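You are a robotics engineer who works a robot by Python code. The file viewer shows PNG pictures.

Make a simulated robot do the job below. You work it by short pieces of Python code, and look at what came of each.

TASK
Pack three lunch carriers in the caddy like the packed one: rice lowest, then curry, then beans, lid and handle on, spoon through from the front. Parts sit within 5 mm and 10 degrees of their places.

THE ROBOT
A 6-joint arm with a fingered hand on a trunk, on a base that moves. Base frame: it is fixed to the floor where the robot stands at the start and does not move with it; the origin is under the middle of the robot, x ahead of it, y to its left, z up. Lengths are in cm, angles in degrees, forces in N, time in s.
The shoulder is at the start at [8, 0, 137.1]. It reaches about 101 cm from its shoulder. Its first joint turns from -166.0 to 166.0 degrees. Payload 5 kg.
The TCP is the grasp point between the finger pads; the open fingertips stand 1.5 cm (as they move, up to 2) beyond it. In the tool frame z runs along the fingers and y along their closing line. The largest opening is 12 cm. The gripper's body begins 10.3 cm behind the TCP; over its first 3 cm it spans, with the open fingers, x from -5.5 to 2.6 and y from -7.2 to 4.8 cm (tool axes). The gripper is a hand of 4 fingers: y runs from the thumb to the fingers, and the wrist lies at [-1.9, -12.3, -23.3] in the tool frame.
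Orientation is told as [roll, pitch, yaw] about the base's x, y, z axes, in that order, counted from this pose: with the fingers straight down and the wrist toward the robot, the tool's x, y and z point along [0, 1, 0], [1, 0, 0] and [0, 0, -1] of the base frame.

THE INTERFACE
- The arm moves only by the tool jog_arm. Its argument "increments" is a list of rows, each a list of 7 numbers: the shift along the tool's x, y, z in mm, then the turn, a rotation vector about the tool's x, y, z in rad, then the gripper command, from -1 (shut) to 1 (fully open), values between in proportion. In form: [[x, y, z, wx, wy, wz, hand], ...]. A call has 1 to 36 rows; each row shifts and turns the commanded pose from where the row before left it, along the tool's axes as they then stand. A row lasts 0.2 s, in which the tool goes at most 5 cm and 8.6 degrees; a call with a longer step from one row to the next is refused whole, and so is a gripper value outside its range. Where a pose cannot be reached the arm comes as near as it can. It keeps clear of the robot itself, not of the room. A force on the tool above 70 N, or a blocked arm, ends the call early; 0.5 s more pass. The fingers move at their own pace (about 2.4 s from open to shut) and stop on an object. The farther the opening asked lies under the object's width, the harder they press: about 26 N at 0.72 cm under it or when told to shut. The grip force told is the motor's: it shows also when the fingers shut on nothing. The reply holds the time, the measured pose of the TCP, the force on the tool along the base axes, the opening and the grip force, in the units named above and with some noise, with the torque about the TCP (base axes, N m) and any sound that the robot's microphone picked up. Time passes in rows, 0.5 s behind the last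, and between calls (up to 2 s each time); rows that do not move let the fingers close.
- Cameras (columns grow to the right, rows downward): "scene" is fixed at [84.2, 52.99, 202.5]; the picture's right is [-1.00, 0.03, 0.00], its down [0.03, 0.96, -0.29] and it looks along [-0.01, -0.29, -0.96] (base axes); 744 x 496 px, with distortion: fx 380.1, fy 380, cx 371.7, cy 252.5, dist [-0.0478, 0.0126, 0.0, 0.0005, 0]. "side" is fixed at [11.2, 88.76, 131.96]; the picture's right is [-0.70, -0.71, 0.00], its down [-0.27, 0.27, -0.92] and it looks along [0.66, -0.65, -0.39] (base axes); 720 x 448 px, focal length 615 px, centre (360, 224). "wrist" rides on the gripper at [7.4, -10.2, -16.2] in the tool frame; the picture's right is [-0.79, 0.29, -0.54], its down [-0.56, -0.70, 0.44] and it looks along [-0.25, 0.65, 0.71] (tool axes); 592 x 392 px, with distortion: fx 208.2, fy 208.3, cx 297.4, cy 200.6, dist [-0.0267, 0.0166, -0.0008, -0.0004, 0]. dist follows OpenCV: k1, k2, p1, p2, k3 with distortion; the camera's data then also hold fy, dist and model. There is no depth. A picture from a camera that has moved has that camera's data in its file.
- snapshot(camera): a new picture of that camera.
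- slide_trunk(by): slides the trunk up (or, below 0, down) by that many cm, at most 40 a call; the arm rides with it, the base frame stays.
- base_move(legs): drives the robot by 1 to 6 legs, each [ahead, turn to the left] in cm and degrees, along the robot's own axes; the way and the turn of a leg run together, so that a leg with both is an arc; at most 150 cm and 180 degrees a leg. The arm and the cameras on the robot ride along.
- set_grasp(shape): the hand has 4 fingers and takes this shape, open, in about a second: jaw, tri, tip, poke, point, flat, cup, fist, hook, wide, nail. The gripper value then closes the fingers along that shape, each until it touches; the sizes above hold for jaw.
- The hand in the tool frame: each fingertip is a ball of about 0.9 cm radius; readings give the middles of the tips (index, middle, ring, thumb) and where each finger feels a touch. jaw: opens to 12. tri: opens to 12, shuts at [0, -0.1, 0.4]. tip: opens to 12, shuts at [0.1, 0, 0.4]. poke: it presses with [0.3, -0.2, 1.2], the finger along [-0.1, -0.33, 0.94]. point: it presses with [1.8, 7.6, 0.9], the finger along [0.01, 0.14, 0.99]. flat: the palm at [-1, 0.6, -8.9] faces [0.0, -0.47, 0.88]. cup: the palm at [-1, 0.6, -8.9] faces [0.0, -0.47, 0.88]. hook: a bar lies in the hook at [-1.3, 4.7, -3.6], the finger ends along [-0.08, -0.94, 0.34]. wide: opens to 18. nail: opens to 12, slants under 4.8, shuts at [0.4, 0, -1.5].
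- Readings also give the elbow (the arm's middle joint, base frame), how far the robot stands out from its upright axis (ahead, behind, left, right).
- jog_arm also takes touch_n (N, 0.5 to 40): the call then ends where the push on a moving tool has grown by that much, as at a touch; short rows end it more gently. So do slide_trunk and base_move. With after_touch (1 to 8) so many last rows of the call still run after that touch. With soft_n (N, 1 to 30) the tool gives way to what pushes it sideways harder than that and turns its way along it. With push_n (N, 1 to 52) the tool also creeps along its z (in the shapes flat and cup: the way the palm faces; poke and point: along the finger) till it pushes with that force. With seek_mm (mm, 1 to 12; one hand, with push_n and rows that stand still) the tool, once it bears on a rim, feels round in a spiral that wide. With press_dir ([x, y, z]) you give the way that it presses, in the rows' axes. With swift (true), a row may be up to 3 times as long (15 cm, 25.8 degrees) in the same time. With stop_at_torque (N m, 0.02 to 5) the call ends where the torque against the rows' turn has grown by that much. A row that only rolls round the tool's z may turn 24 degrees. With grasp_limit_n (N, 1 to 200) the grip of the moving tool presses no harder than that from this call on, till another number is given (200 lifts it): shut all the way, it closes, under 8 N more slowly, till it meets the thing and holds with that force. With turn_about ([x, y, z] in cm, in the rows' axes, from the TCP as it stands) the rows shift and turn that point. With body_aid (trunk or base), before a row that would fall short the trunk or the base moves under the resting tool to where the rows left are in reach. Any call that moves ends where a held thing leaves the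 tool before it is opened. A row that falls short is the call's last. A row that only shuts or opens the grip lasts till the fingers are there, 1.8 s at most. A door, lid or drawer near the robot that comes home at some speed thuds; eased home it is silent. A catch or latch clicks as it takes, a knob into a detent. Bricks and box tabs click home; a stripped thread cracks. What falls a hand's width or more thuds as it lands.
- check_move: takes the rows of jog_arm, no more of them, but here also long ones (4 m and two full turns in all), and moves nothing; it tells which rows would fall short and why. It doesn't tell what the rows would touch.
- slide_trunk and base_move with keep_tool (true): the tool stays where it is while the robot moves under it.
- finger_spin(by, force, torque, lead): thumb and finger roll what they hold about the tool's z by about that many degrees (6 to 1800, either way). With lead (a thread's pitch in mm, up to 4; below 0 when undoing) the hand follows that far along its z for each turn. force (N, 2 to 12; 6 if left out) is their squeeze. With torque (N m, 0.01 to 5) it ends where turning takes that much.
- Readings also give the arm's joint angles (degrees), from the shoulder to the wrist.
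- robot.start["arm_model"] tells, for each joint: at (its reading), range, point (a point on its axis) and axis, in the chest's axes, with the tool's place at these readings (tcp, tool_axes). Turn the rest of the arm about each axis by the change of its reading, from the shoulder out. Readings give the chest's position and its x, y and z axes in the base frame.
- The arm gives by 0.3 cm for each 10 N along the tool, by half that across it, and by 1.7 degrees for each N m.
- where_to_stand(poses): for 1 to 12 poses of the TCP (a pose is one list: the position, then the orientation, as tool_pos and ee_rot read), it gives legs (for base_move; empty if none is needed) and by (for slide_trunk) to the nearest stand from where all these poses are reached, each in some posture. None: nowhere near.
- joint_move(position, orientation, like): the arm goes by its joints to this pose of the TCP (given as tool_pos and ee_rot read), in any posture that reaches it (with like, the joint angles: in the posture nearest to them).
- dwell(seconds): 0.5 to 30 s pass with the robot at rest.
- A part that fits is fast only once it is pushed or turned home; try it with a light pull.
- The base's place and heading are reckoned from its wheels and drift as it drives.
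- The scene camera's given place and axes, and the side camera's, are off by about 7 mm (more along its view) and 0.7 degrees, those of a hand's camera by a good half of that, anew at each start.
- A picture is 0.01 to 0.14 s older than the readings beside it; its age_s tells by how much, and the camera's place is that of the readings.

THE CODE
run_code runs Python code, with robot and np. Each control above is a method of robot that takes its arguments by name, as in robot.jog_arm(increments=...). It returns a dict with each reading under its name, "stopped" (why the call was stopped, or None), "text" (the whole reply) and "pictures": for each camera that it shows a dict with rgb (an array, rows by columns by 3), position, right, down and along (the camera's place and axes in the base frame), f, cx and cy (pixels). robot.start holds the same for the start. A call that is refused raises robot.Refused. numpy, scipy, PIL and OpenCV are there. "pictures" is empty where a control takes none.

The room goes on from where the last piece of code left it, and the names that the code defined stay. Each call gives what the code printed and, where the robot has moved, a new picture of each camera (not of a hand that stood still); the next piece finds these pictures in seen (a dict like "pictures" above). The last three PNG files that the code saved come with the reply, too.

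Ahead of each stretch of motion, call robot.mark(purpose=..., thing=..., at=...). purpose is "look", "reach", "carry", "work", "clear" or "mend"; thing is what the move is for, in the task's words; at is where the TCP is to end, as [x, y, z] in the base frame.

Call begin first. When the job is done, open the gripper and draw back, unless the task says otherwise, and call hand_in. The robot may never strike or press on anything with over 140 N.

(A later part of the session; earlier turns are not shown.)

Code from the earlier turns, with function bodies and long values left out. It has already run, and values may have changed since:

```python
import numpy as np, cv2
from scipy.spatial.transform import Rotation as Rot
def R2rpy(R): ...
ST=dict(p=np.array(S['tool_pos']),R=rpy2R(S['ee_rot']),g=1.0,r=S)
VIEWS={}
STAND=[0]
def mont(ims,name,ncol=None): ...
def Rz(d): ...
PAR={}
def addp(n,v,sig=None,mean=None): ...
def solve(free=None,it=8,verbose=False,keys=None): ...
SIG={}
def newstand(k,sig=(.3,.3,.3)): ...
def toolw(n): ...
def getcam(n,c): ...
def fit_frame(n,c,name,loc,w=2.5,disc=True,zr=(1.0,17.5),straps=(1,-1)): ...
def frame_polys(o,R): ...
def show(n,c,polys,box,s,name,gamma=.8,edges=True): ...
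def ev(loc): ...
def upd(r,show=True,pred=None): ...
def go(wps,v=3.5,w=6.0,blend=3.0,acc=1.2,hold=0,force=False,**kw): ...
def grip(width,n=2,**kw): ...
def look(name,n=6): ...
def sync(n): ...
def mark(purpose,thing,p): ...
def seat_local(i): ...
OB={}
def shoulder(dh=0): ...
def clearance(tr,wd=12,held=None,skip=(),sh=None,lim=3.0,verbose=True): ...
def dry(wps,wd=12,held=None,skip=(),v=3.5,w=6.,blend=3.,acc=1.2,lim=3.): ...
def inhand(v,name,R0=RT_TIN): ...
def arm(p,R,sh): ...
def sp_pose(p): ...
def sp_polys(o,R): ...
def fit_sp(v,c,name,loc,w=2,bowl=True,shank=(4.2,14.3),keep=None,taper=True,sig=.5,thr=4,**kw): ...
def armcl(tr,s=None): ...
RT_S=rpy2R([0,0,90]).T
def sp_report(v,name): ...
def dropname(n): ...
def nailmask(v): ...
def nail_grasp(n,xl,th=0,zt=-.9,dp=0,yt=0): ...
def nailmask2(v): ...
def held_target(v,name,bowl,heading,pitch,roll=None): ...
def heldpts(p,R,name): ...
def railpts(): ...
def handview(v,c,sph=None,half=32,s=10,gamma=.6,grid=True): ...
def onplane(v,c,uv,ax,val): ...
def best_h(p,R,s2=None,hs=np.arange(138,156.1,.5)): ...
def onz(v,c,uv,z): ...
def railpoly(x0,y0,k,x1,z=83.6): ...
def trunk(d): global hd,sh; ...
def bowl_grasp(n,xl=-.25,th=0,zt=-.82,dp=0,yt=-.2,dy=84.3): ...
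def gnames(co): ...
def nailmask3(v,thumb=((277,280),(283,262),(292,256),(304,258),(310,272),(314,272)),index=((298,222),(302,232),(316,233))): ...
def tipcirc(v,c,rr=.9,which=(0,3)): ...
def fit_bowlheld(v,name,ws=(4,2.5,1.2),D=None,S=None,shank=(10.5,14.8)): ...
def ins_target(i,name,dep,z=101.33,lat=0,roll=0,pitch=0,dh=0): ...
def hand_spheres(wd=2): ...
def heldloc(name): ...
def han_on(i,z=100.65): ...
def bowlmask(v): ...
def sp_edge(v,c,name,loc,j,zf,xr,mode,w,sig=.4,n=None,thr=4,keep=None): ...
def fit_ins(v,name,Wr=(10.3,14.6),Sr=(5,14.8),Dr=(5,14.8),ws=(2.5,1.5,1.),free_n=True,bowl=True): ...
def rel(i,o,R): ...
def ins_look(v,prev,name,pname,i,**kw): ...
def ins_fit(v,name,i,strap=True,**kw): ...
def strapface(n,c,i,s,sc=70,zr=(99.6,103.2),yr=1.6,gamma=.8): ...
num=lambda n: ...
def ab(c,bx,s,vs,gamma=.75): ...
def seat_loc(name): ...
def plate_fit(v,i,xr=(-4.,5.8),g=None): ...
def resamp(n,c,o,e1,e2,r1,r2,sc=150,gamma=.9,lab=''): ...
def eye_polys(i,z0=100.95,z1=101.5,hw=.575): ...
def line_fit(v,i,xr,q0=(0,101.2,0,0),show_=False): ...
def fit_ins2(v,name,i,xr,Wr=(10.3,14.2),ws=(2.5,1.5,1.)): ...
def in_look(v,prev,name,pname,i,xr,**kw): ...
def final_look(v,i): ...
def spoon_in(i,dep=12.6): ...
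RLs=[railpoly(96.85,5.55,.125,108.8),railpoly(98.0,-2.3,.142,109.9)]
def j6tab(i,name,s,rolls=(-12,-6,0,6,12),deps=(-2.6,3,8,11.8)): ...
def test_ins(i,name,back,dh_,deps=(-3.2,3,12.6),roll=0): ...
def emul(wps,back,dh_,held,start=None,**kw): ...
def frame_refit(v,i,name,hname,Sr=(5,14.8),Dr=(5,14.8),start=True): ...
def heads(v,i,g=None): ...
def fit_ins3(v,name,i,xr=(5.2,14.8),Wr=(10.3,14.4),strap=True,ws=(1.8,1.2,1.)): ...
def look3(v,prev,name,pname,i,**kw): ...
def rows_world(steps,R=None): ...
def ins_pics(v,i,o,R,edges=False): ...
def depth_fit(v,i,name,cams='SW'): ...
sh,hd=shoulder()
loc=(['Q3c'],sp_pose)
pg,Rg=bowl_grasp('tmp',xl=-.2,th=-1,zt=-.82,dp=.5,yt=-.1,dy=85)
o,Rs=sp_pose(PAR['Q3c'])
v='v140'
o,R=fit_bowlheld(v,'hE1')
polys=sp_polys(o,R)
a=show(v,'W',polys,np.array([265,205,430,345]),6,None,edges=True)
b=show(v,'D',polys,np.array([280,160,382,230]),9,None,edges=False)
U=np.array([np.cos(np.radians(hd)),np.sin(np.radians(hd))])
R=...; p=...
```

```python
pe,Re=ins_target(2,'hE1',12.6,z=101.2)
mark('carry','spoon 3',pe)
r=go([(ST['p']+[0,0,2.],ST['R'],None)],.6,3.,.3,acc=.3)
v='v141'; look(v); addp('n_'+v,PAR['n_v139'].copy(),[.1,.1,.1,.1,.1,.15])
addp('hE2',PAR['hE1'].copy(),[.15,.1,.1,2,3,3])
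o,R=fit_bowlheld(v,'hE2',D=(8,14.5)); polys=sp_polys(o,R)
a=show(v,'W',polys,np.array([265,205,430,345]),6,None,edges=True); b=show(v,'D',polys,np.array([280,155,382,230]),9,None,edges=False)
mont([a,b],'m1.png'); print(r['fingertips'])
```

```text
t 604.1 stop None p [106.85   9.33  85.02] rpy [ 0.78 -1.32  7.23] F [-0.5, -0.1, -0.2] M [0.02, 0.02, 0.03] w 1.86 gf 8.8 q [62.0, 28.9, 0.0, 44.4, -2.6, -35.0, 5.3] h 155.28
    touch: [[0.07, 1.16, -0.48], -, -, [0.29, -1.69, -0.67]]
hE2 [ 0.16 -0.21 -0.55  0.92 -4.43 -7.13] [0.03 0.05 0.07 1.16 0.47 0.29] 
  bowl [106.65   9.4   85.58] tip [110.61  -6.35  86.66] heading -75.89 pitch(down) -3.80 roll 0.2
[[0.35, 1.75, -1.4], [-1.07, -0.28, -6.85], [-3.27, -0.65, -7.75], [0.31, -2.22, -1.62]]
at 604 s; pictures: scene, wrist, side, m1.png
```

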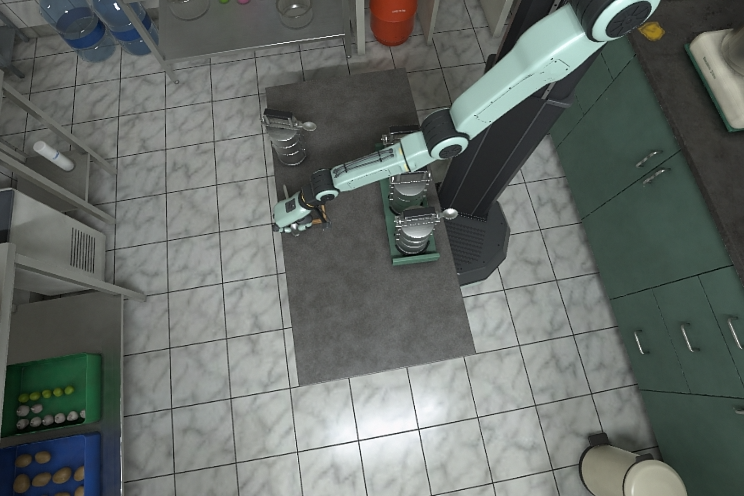

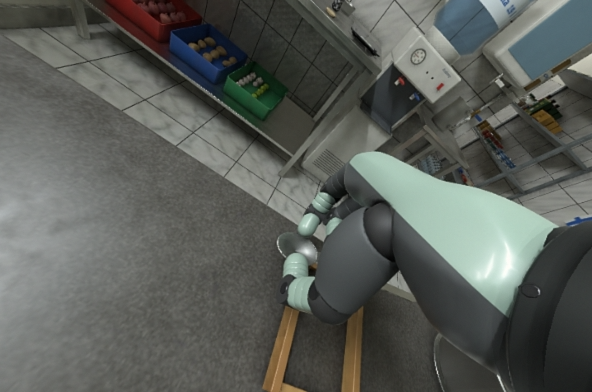

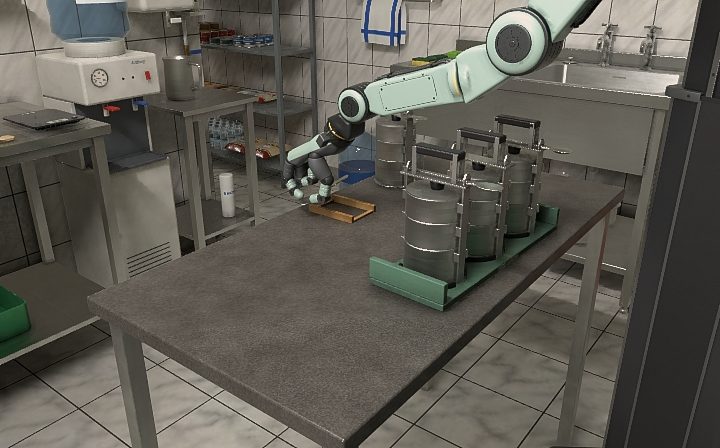

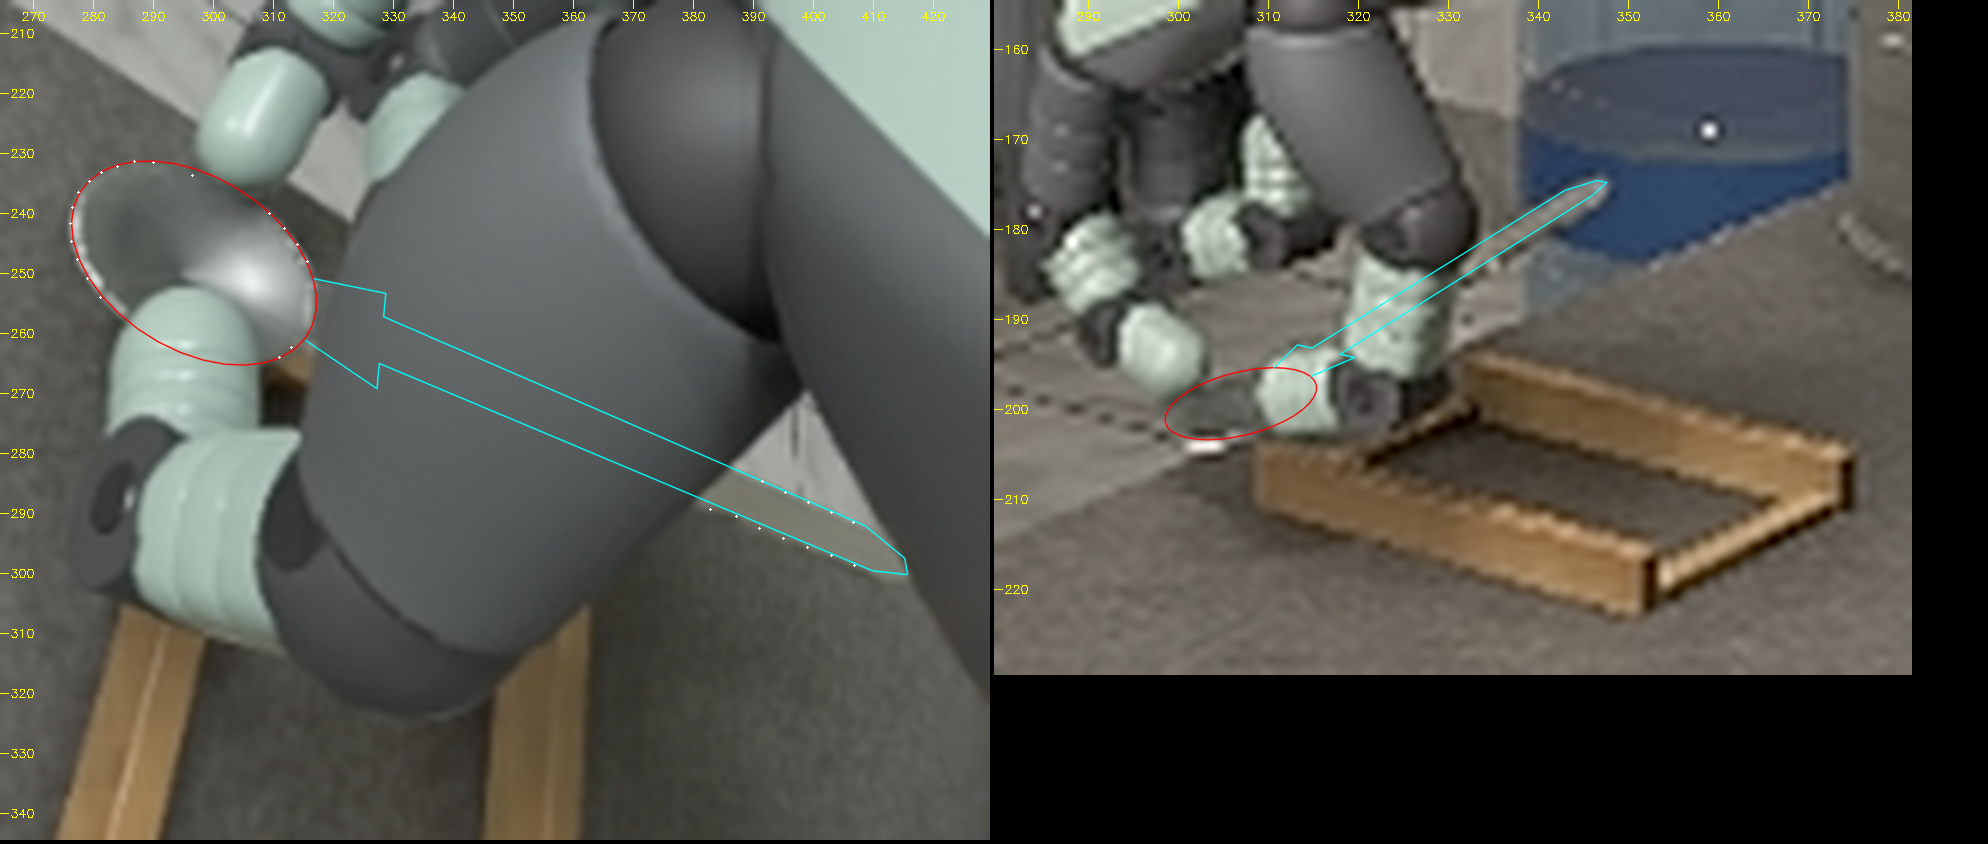

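```python
sync('v141'); OB.pop('P3',None)
BACK=36
pa,Ra=ins_target(2,'hE2',-2.2,z=109.2); pa=pa+np.r_[BACK*U,0]; print(pa,R2rpy(Ra))
p0,R0=ST['p'].copy(),ST['R'].copy()
mix=lambda t:Rot.from_rotvec(Rot.from_matrix(Ra@R0.T).as_rotvec()*t).as_matrix()@R0
WP=[(p0+[0,0,6],R0,None),(np.array([99,16,104.]),mix(.2),None),(np.array([78,27,108.6]),mix(.65),None),(pa,Ra,None)]
tr=dry(WP,wd=2,held=heldloc('hE2'),v=3.,w=4.5,blend=4.,acc=.6,lim=5.,skip=('rack',)); armcl(tr); print(len(tr))
for f in np.arange(0,BACK+1,4):
    s=sh-np.r_[f*U,0]; print(f,end=' '); clearance([(pa-np.r_[f*U,0],Ra)],2,heldloc('hE2'),sh=s,lim=6.); armcl([(pa-np.r_[f*U,0],Ra)],s)
```

```text
[ 56.69  33.12 108.64] [ 4.47 -0.64 86.22]
rows 29 j6 max 95 (row 24) reach max 71.9 al min 3 | {('tip', 'table'): (4.0, 0), ('fing', 'table'): (4.7, 0), ('thumb', 'table'): (4.1, 0), ('held', 'table'): (3.5, 0)}
   every row is in reach
   arm over handles 4.7 (row 0) d 39.4..71.9 j6 95
29
0 rows 1 j6 max 95 (row 0) reach max 39.3 al min 2 | {}
   arm over handles 15.9 (row 0) d 39.3..39.3 j6 95
4 rows 1 j6 max 95 (row 0) reach max 39.3 al min 2 | {}
   arm over handles 15.6 (row 0) d 39.3..39.3 j6 95
8 rows 1 j6 max 95 (row 0) reach max 39.3 al min 2 | {}
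   arm over handles 15.9 (row 0) d 39.3..39.3 j6 95
12 rows 1 j6 max 95 (row 0) reach max 39.3 al min 2 | {}
   arm over handles 16.9 (row 0) d 39.3..39.3 j6 95
16 rows 1 j6 max 95 (row 0) reach max 39.3 al min 2 | {('held', 'h3'): (5.6, 0)}
   arm over handles 18.5 (row 0) d 39.3..39.3 j6 95
20 rows 1 j6 max 95 (row 0) reach max 39.3 al min 2 | {('held', 'h3'): (3.7, 0)}
   arm over handles 19.1 (row 0) d 39.3..39.3 j6 95
24 rows 1 j6 max 95 (row 0) reach max 39.3 al min 2 | {('held', 'h3'): (3.8, 0)}
   arm over handles 19.9 (row 0) d 39.3..39.3 j6 95
28 rows 1 j6 max 95 (row 0) reach max 39.3 al min 2 | {('held', 'h3'): (5.8, 0)}
   arm over handles 21.4 (row 0) d 39.3..39.3 j6 95
32 rows 1 j6 max 95 (row 0) reach max 39.3 al min 2 | {('held', 'h2'): (4.9, 0)}
   arm over handles 23.3 (row 0) d 39.3..39.3 j6 95
36 rows 1 j6 max 95 (row 0) reach max 39.3 al min 2 | {('held', 'h2'): (5.0, 0)}
   arm over handles 25.0 (row 0) d 39.3..39.3 j6 95
at 604 s; pictures: scene, wrist, side
```

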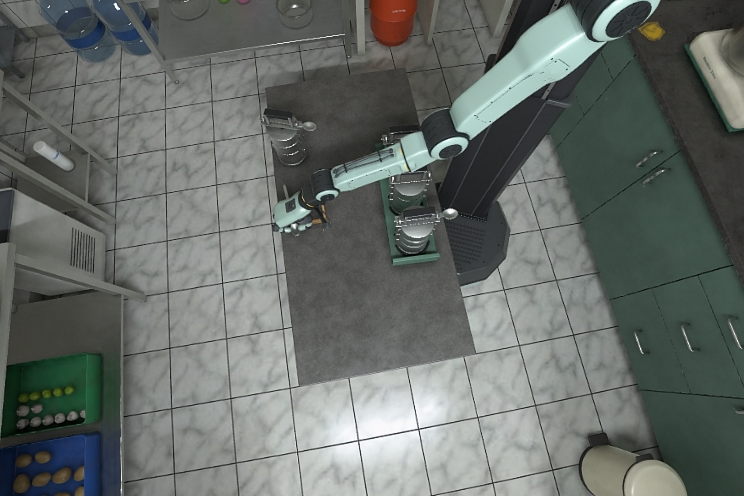

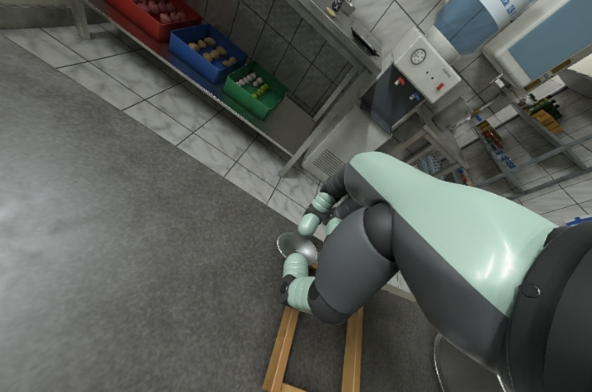

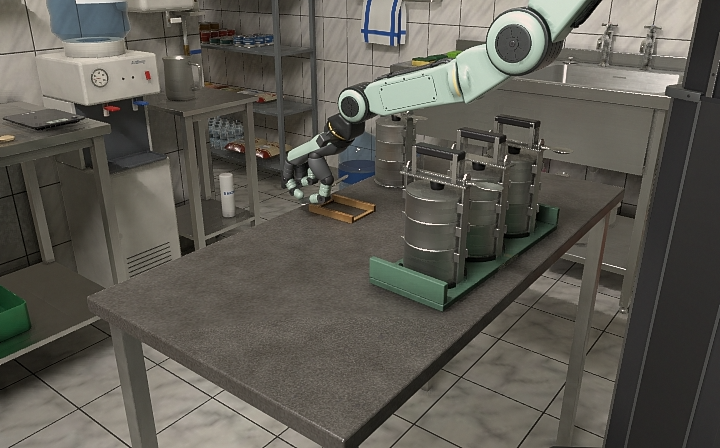

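```python
r=go(WP,3.,4.5,4.,acc=.6)
v='v142'; look(v,n=3); addp('n_'+v,PAR['n_v139'].copy(),[.1,.1,.1,.1,.1,.15])
addp('hE3',PAR['hE2'].copy(),[.1,.1,.1,2,3,3])
o,R=fit_bowlheld(v,'hE3'); polys=sp_polys(o,R)
a=show(v,'W',polys,np.array([265,205,430,345]),6,None,edges=True)
mont([a],'m1.png'); print(r['fingertips'])
```

```text
t 610.2 stop None p [ 56.62  33.14 108.66] rpy [ 4.52 -0.68 86.29] F [0.5, -0.1, -0.1] M [-0.03, -0.01, 0.02] w 1.86 gf 7.9 q [19.5, -2.9, 0.0, 129.5, 22.8, -94.9, -22.9] h 155.27
    touch: [[0.07, 1.28, -0.63], -, -, [0.43, -1.59, -0.68]]
hE3 [ 0.14 -0.22 -0.56  0.02 -3.99 -7.64] [0.04 0.05 0.08 1.38 1.38 0.73] 
  bowl [ 56.49  32.85 109.19] tip [ 72.73  33.86 109.05] heading 3.54 pitch(down) 0.47 roll 1.0
[[0.35, 1.75, -1.4], [-1.07, -0.28, -6.85], [-3.27, -0.65, -7.75], [0.31, -2.22, -1.62]]
at 610 s; pictures: scene, wrist, side, m1.png
```

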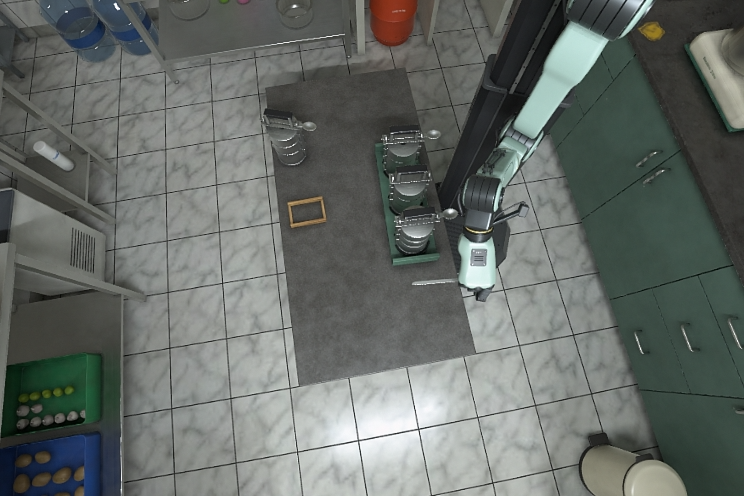

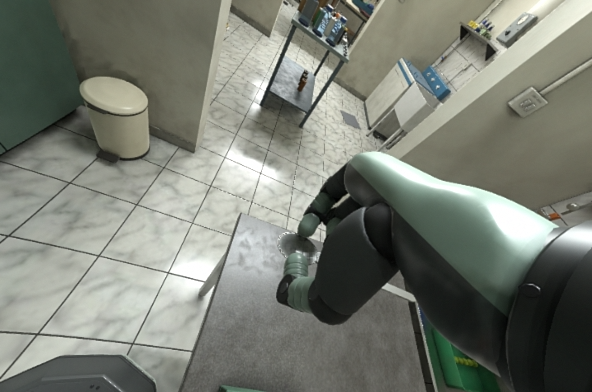

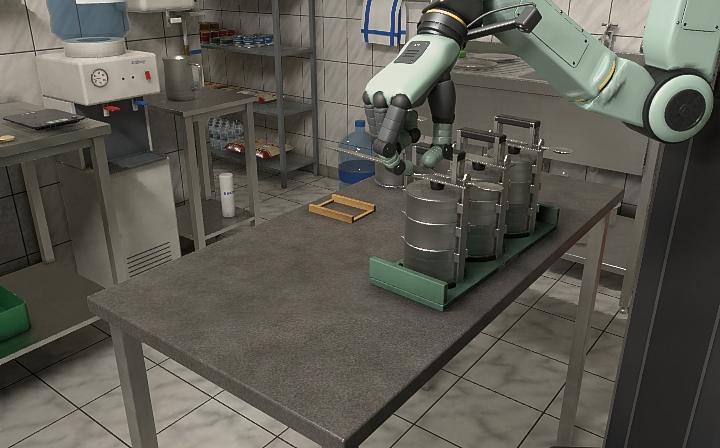

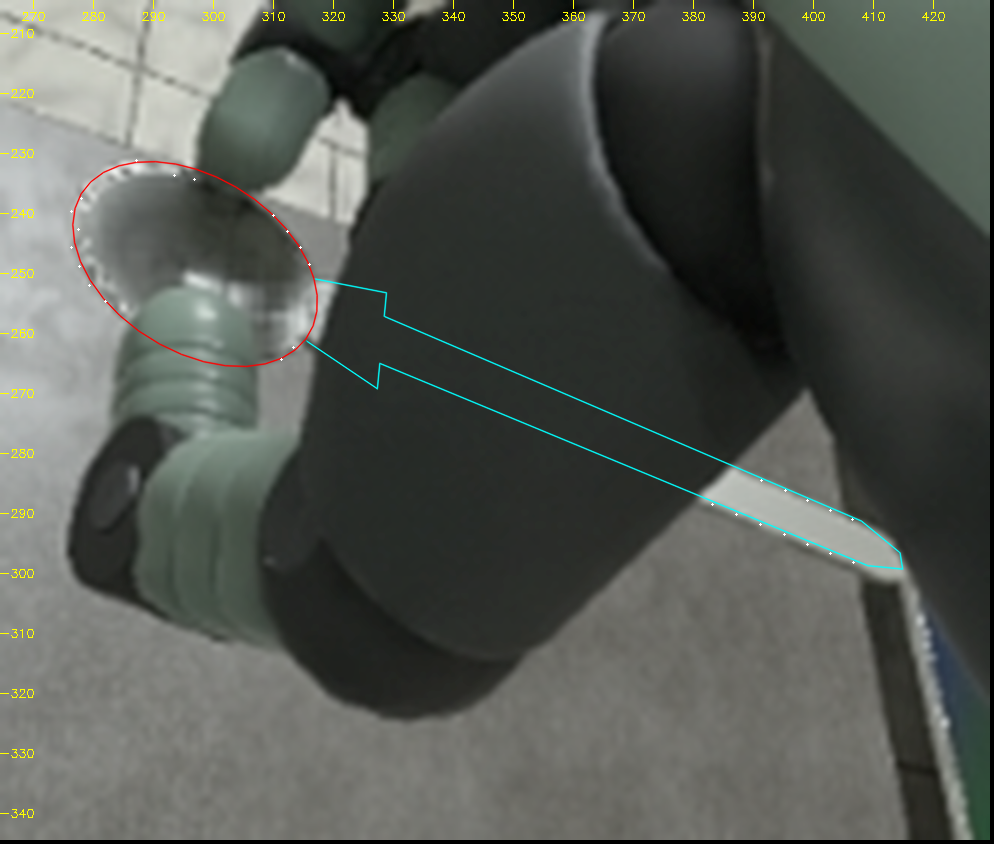

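```python
r=robot.base_move(legs=[[-BACK,0]]); STAND[0]=7; ST['r']=r; newstand(7); upd(r); sh,hd=shoulder(); print(sh,hd)
v='v143'; look(v); addp('n_'+v,np.array([.15,.1,-.08,-.1,0,-.35]),[.5,.5,.1,.12,.12,.4])
addp('hE4',PAR['hE2'].copy(),[.06,.06,.06,1.5,1.5,2])
o,R=ev(inhand(v,'hE4',RT_S)); i=2
polys=sp_polys(o,R)+frame_polys(*ev(seat_local(2)))[1:]+eye_polys(2)
a=show(v,'W',polys,np.array([255,205,435,392]),5,None,edges=False)
b=show(v,'S',polys[:2],np.array([385,150,500,200]),9,None,edges=False)
c=show(v,'D',polys,np.array([450,95,600,180]),7,None,edges=False)
mont([a,np.vstack([b[:,:1030],c[:,:1030]])],'m1.png')
```

```text
t 612.6 stop None p [ 45.94  -1.75 108.75] rpy [ 4.61 -0.57 86.33] F [-0.7, -0.4, -0.1] M [0.04, -0.01, 0.01] w 1.86 gf 7.5 q [19.5, -2.9, 0.0, 129.6, 22.7, -95.3, -22.8] h 155.29
    touch: [[0.09, 1.31, -0.6], -, -, [0.41, -1.61, -0.7]]
[ 30.17 -39.73 155.3 ] 72.9507278344354
at 613 s; pictures: scene, wrist, side
```

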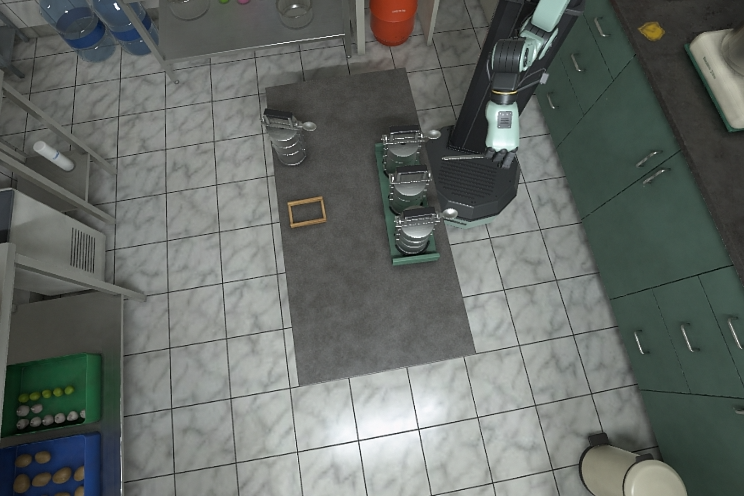

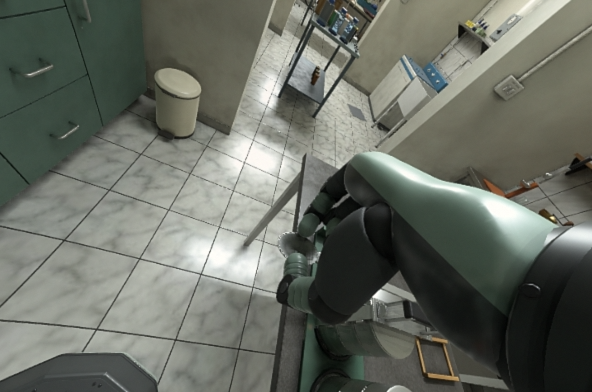

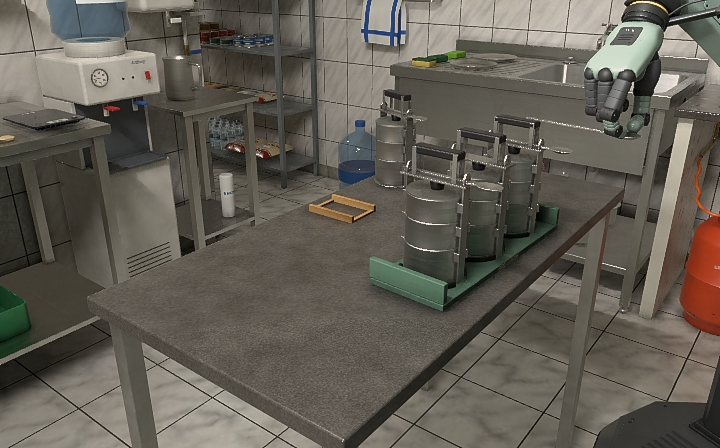

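```python
v='v143'; loc=inhand(v,'hE4',RT_S); bowlmask(v)
for w in (4,2.5,1.5,1.):
    fit_sp(v,'W','hE4',loc,min(w,2),shank=None,taper=False,sig=.5)
    for j in((1,'a'),(-1,'b')): sp_edge(v,'W','hE4',loc,j,1,(10.3,14.4),'any',min(w,1.8),.35,thr=8)
    for c in 'SD': sp_edge(v,c,'hE4',loc,(.93,'a'),.8,(5.2,14.8),'bright',max(1.3,w),.35)
    fit_frame(v,'W','G2',seat_local(2),w,disc=False,zr=(3,16),straps=(-1,))
    solve(['n_'+v,'hE4'],it=3)
o,R=sp_report(v,'hE4'); print(PAR['n_'+v],SIG['n_'+v]); rel(2,o,R)
polys=sp_polys(o,R)+frame_polys(*ev(seat_local(2)))[1:]+eye_polys(2)
a=show(v,'W',polys,np.array([265,220,435,392]),5,None,edges=True)
b=show(v,'S',polys[:2],np.array([425,140,525,175]),10,None,edges=True)
c=show(v,'D',polys,np.array([520,105,645,150]),8,None,edges=True)
mont([a,np.vstack([b[:,:1000],c[:,:1000]])],'m2.png')
```

```text
hE4 [ 0.18 -0.17 -0.55  1.02 -5.12 -6.61] [0.03 0.03 0.04 1.08 0.27 0.18] 
  bowl [ 45.96  -1.59 109.21] tip [ 62.22  -0.91 109.35] heading 2.39 pitch(down) -0.52 roll -0.3
[ 0.17  0.33 -0.11 -0.1   0.01 -0.58] [0.25 0.07 0.05 0.12 0.12 0.34]
  tip depth -2.25 lat -0.37 z 109.35 | at front eye lat -0.41 z 109.38 | at rear eye lat -0.59 z 109.47 | dh -0.98
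at 613 s; pictures: none, as the robot has not moved
```

```python
import os
print(os.getcwd(), [(f,os.path.getsize(f)) for f in ('m1.png','m2.png')])
from PIL import Image
im=Image.open('m2.png'); print(im.size); im.resize((int(im.width*.95),int(im.height*.95))).save('m3.png')
```

```text
/workdir/runs/start0 [('m1.png', 1353576), ('m2.png', 1004465)]
(2008, 864)
at 613 s; pictures: m3.png
```

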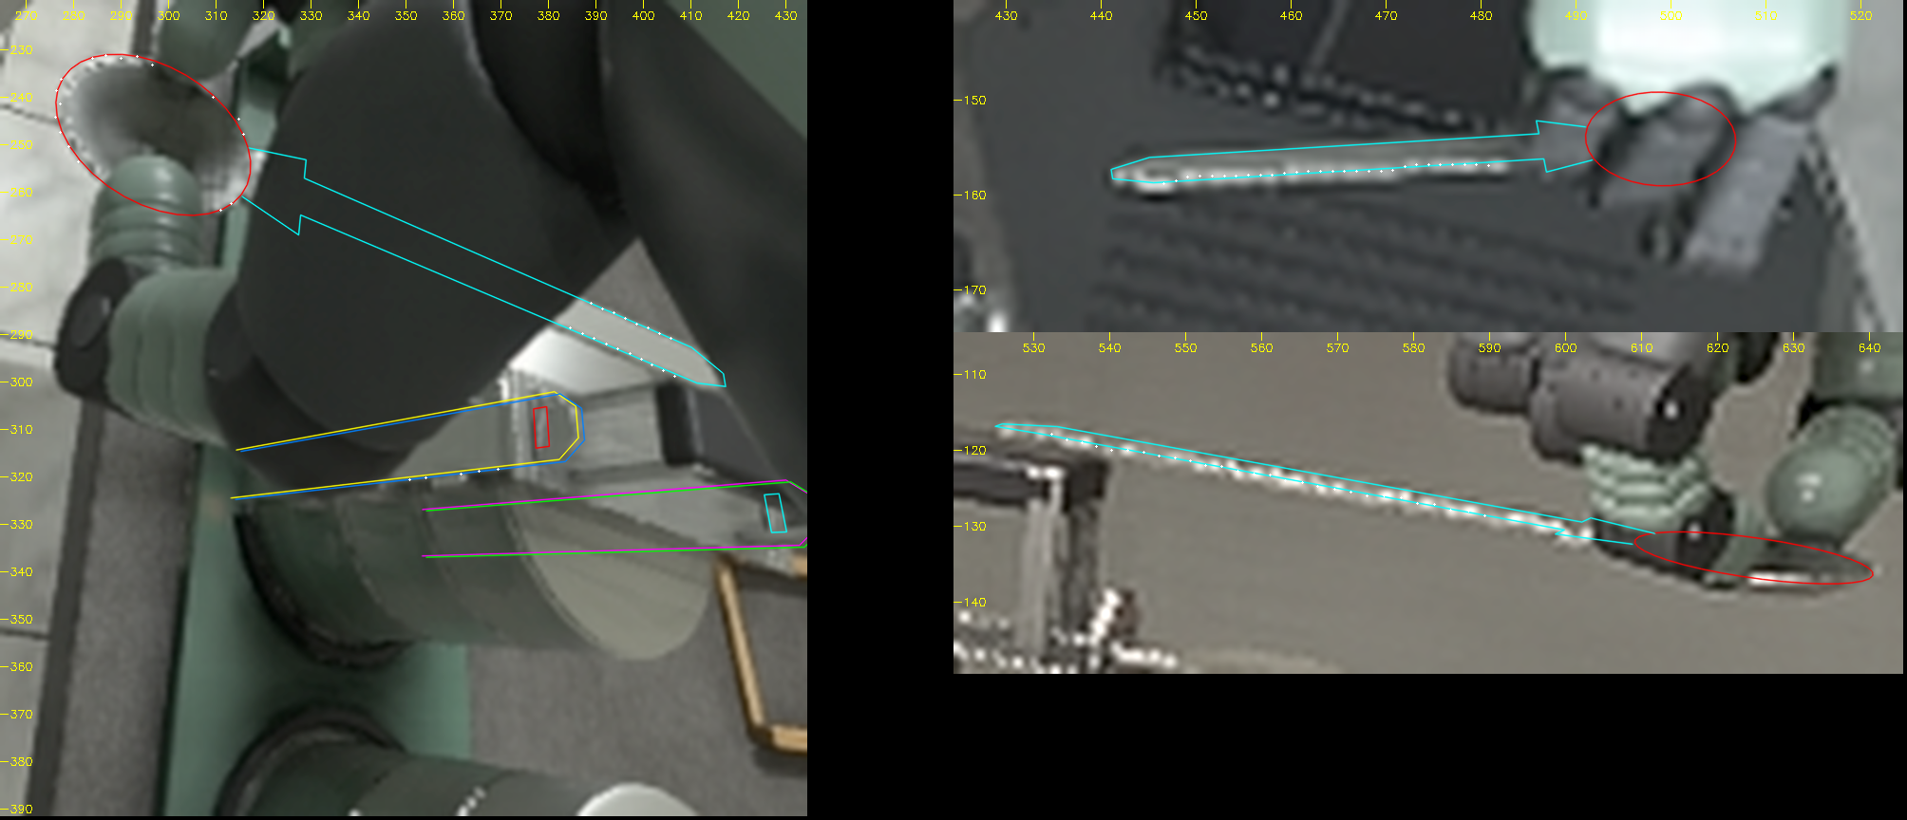

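```python
sync('v143')
p1,R1=ins_target(2,'hE4',-2.0,z=101.9,lat=-.03); p2,R2=ins_target(2,'hE4',-.7,z=101.25,lat=-.03)
WP=[(p1,R1,None),(p2,R2,None)]
tr=dry(WP,wd=2,held=heldloc('hE4'),v=1.6,w=3.,blend=1.,acc=.4,lim=3.); armcl(tr)
r=go(WP,1.6,3.,1.,acc=.35)
o,R=look3('v144','v143','hE5','hE4',2)
```

```text
rows 10 j6 max 94 (row 0) reach max 45.8 al min -1 | {('held', 'G2'): (0.9, 9), ('held', 'h2'): (0.6, 9), ('held', 'S2'): (2.8, 9)}
   every row is in reach
   arm over handles 18.6 (row 9) d 39.8..45.8 j6 94
t 615.3 stop None p [ 47.58  -1.27 100.68] rpy [ 5.28 -0.7  87.1 ] F [-0.7, 0.2, 0.5] M [-0.01, 0.02, 0.0] w 1.85 gf 7.9 q [22.2, -5.7, 0.0, 117.8, 25.3, -83.4, -31.4] h 155.27
    touch: [[0.04, 1.3, -0.59], -, -, [0.39, -1.54, -0.7]]
hE5 [ 0.18 -0.17 -0.6   0.57 -5.2  -7.37] [0.02 0.03 0.04 1.06 0.24 0.16] 
  bowl [ 47.56  -1.24 101.16] tip [ 63.78  -0.03 101.11] heading 4.25 pitch(down) 0.18 roll 0.4
  n [ 0.16  0.2  -0.13 -0.08  0.05 -0.61]
  tip depth -0.63 lat 0.42 z 101.11 | at front eye lat 0.43 z 101.11 | at rear eye lat 0.59 z 101.08 | dh 0.87
   {'W10': (13, -0.04), 'W11': (8, 0.35), 'Wwl': (17, -0.2), 'W5a': (7, -0.48), 'W5b': (10, 0.23), 'S5a': (28, 0.25), 'D5a': (28, -0.07)}
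at 615 s; pictures: scene, wrist, side, m1.png
```

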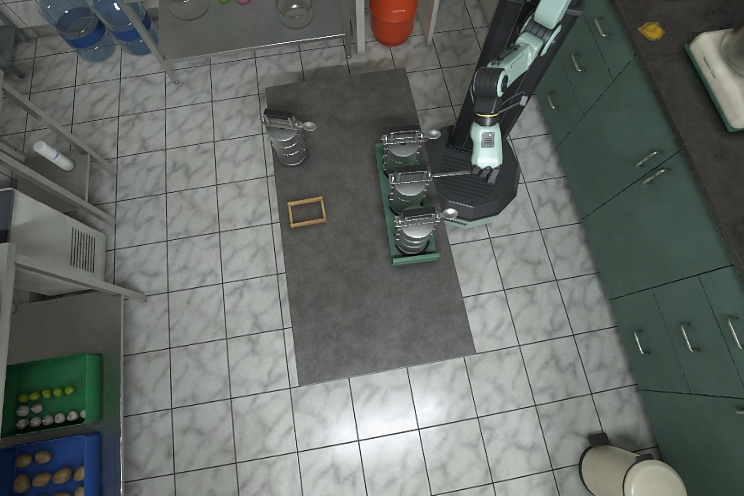

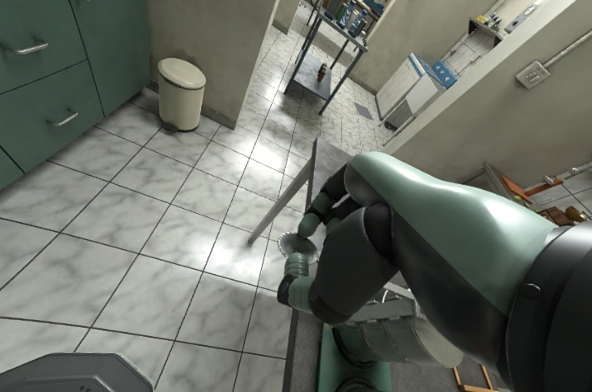

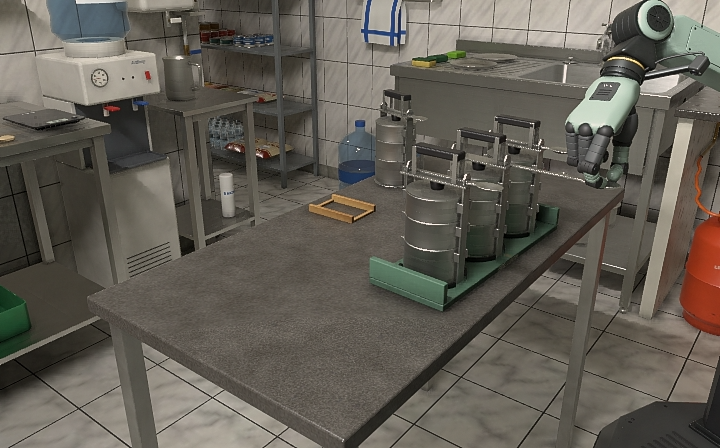

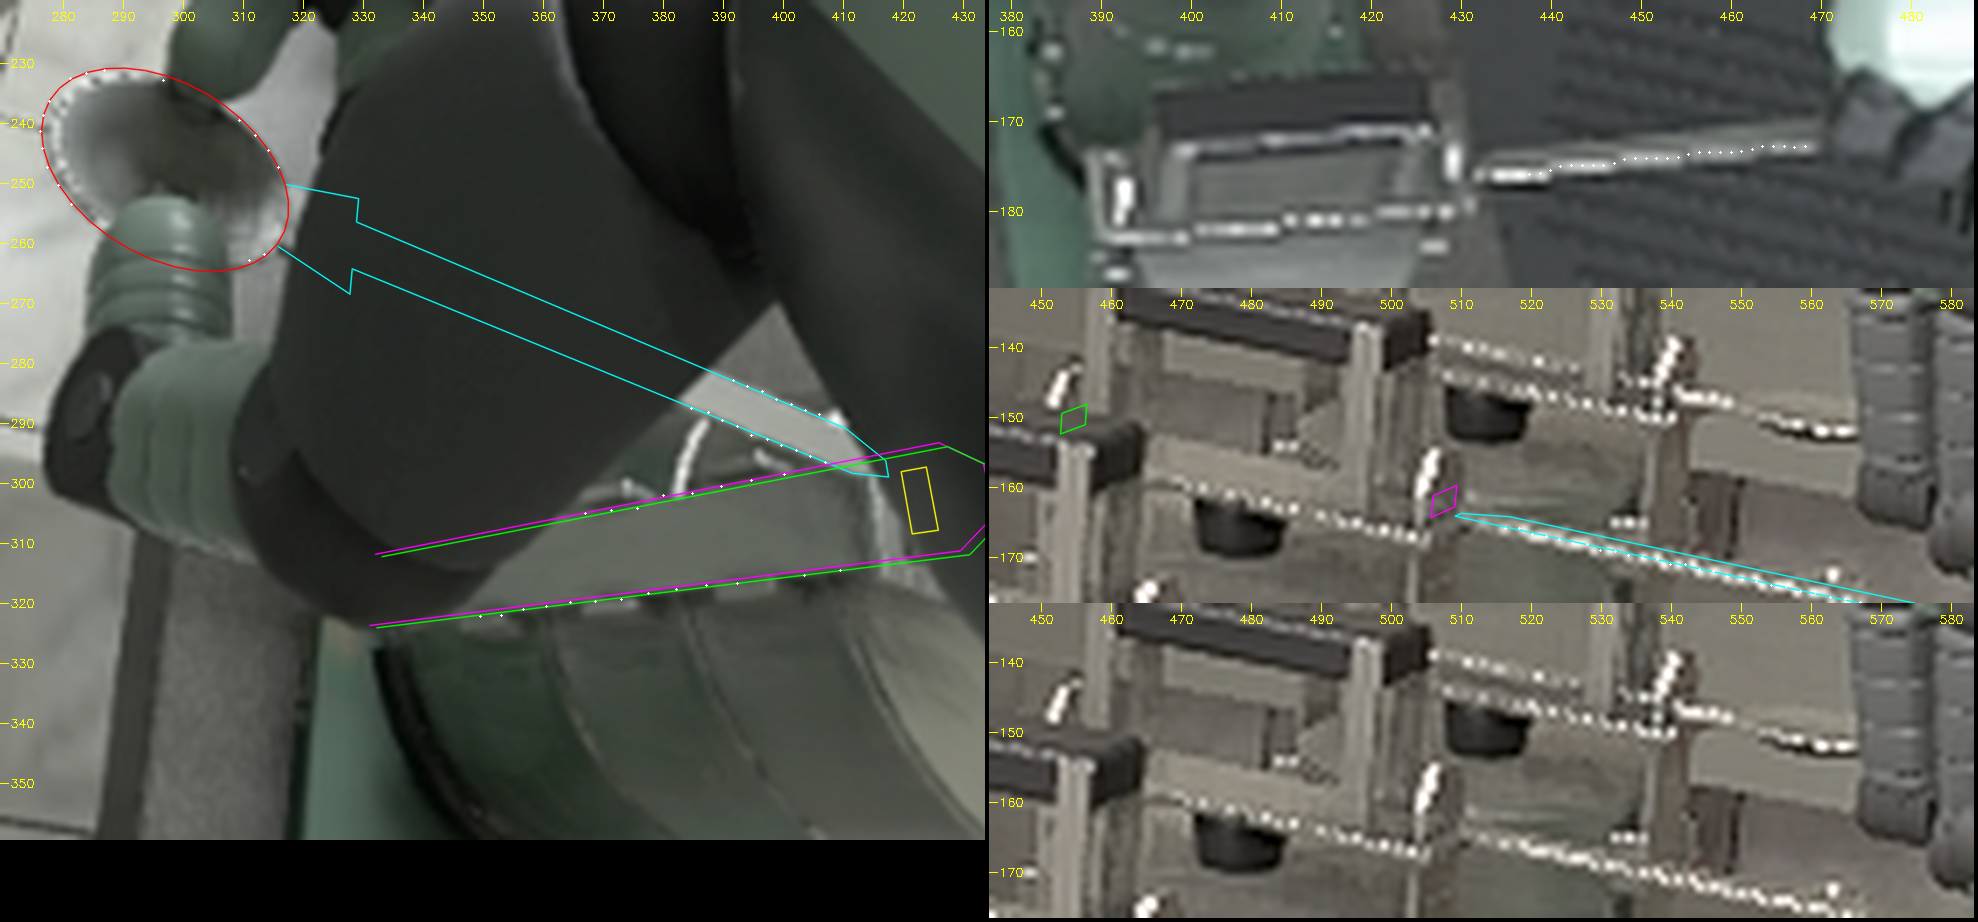

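```python
G2old=PAR['G2'].copy()
o,R=frame_refit('v144',2,'G2n','hE5')
for i in (1,2,3): plate_fit('v144',i,xr=(-4,6) if i!=2 else (-5.5,1))
plate_fit('v144',2,xr=(-4,6))
```

```text
G2n [69.95 -0.09  3.38] [69.93 -0.11  3.06] [0.02 0.07 0.73] n [ 0.19  0.23 -0.07 -0.09  0.02 -0.61]
hE5 [ 0.18 -0.17 -0.59  0.5  -5.06 -7.44] [0.02 0.03 0.04 1.04 0.22 0.15] 
  bowl [ 47.59  -1.21 101.21] tip [ 63.82   0.02 101.13] heading 4.31 pitch(down) 0.28 roll 0.4
   {'Ws-10': (13, -0.01), 'Ws-11': (7, 0.03), 'ShE5a': (28, 0.4), 'Ds-10': (14, 0.15), 'Ds-11': (16, 0.06), 'Wbowl': (17, -0.19), 'WhE5a': (6, -0.35), 'WhE5b': (10, 0.24), 'S5sh1': (19, -0.91), 'Ssh-1': (18, 0.08), 'DhE5a': (29, 0.01)}
v144 PL1 [ -0.13 100.77   0.47   0.68] [0.05 0.03 0.79 0.59]
v144 PL2 [ -0.   100.77   0.35   0.59] [0.06 0.03 0.98 0.57]
v144 PL3 [  0.   100.73  -0.57  -0.12] [0.04 0.02 0.59 0.39]
v144 PL2 [  0.06 100.87   1.12   2.21] [0.04 0.03 0.7  0.44]
at 615 s; pictures: none, as the robot has not moved
```

```python
cam=getcam('v144','S'); print([a for a in dir(cam) if not a.startswith('_')])
img=VIEWS['v144']['S'].rgb.astype(float).mean(2) if hasattr(VIEWS['v144']['S'],'rgb') else None
def glint(i,s):
    g=PAR[f'G{i}']; X=np.r_[g[:2],102.1]+Rz(g[2])@[5.4*s,0,0]; u=cam.proj(X[None])[0]; x0,y0=int(round(u[0])),int(round(u[1]))
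    P=img[y0-4:y0+5,x0-2:x0+3]; Wt=np.clip(P-170,0,None); yy,xx=np.mgrid[y0-4:y0+5,x0-2:x0+3]
    c=np.array([(Wt*xx).sum(),(Wt*yy).sum()])/Wt.sum(); J=np.stack([cam.proj((X+Rz(g[2])[:,k])[None])[0]-u for k in (0,1)],1)
    return np.linalg.solve(J,c-u), P.max(1).round()
for i in (1,2,3):
    for s in (-1,1): print(i,s,*glint(i,s))
```

```text
['C', 'R', 'adj', 'copy', 'cx', 'cy', 'd', 'fx', 'fy', 'img', 'onz', 'proj', 'ray']
Traceback (most recent call last):
  File "code328", line 9, in <module>
    for s in (-1,1): print(i,s,*glint(i,s))
                                ~~~~~^^^^^
  File "code328", line 5, in glint
    P=img[y0-4:y0+5,x0-2:x0+3]; Wt=np.clip(P-170,0,None); yy,xx=np.mgrid[y0-4:y0+5,x0-2:x0+3]
      ~~~^^^^^^^^^^^^^^^^^^^^^
TypeError: 'NoneType' object is not subscriptable
at 615 s; pictures: none, as the robot has not moved
```

```python
img=np.asarray(cam.img,float).mean(2)
for i in (1,2,3):
    for s in (-1,1): print(i,s,*glint(i,s))
```

```text
1 -1 [0.07 0.53] [109. 108. 104. 175. 234. 249. 249. 170.  76.]
1 1 [-0.06  0.59] [ 50.  48.  65. 132. 122. 234. 252. 249. 161.]
2 -1 [0.07 0.6 ] [ 69.  79.  94. 104. 182. 254. 233. 181.  89.]
2 1 [0.02 0.78] [ 46.  66. 148. 102.  99. 244. 250. 224. 210.]
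3 -1 [0.06 0.6 ] [ 77. 101.  99. 103. 159. 216. 218. 194. 154.]
3 1 [0.02 0.74] [ 76. 128. 142. 110. 108. 185. 249. 205. 159.]
at 615 s; pictures: none, as the robot has not moved
```

```python
PAR['G2']=np.array([69.94,-.065,3.6])
o,R=fit_ins3('v144','hE5',2); sync('v144')
p,R=ins_target(2,'hE5',-.45,z=101.17,lat=-.03,roll=.3)
print(ST['p'],p,R2rpy(ST['R']),R2rpy(R))
mark('work','spoon 3',ins_target(2,'hE5',12.6,z=101.2)[0])
r=go([(p,R,None)],.2,.6,.05,acc=.3,touch_n=1.5)
o,R=look3('v145','v144','hE6','hE5',2)
```

```text
hE5 [ 0.18 -0.17 -0.6   0.58 -5.21 -7.36] [0.02 0.03 0.04 1.06 0.24 0.16] 
  bowl [ 47.56  -1.24 101.16] tip [ 63.78  -0.03 101.11] heading 4.25 pitch(down) 0.18 roll 0.4
  n [ 0.15  0.2  -0.13 -0.08  0.06 -0.61]
  tip depth -0.62 lat 0.42 z 101.11 | at front eye lat 0.43 z 101.11 | at rear eye lat 0.55 z 101.08 | dh 0.65
   {'W10': (13, -0.04), 'W11': (8, 0.37), 'Wwl': (17, -0.2), 'W5a': (7, -0.48), 'W5b': (10, 0.23), 'S5a': (28, 0.25), 'D5a': (28, -0.07)}
[ 47.68  -1.06 100.56] [ 47.88  -1.32 100.56] [ 5.45 -0.59 86.87] [ 5.27 -0.54 86.22]
t 616.1 stop None p [ 47.8   -1.39 100.61] rpy [ 5.11 -0.57 86.59] F [-1.0, -0.1, -1.1] M [-0.01, -0.03, 0.02] w 1.85 gf 7.7 q [22.4, -6.0, 0.0, 118.1, 24.9, -83.1, -31.3] h 155.27
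    touch: [[0.03, 1.29, -0.63], -, -, [0.41, -1.66, -0.72]]
hE6 [ 0.18 -0.17 -0.6   0.49 -5.05 -7.43] [0.02 0.03 0.04 1.06 0.24 0.16] 
  bowl [ 47.71  -1.47 101.09] tip [ 63.94  -0.39 101.11] heading 3.81 pitch(down) -0.07 roll 0.4
  n [ 0.12  0.16 -0.17 -0.07  0.09 -0.6 ]
  tip depth -0.49 lat 0.06 z 101.11 | at front eye lat 0.06 z 101.11 | at rear eye lat 0.10 z 101.13 | dh 0.21
   {'W10': (12, 0.03), 'W11': (5, 0.12), 'Wwl': (17, -0.17), 'W6a': (7, -0.29), 'W6b': (10, 0.12), 'S6a': (28, 0.2), 'D6a': (28, -0.07)}
at 616 s; pictures: scene, wrist, side, m1.png
```

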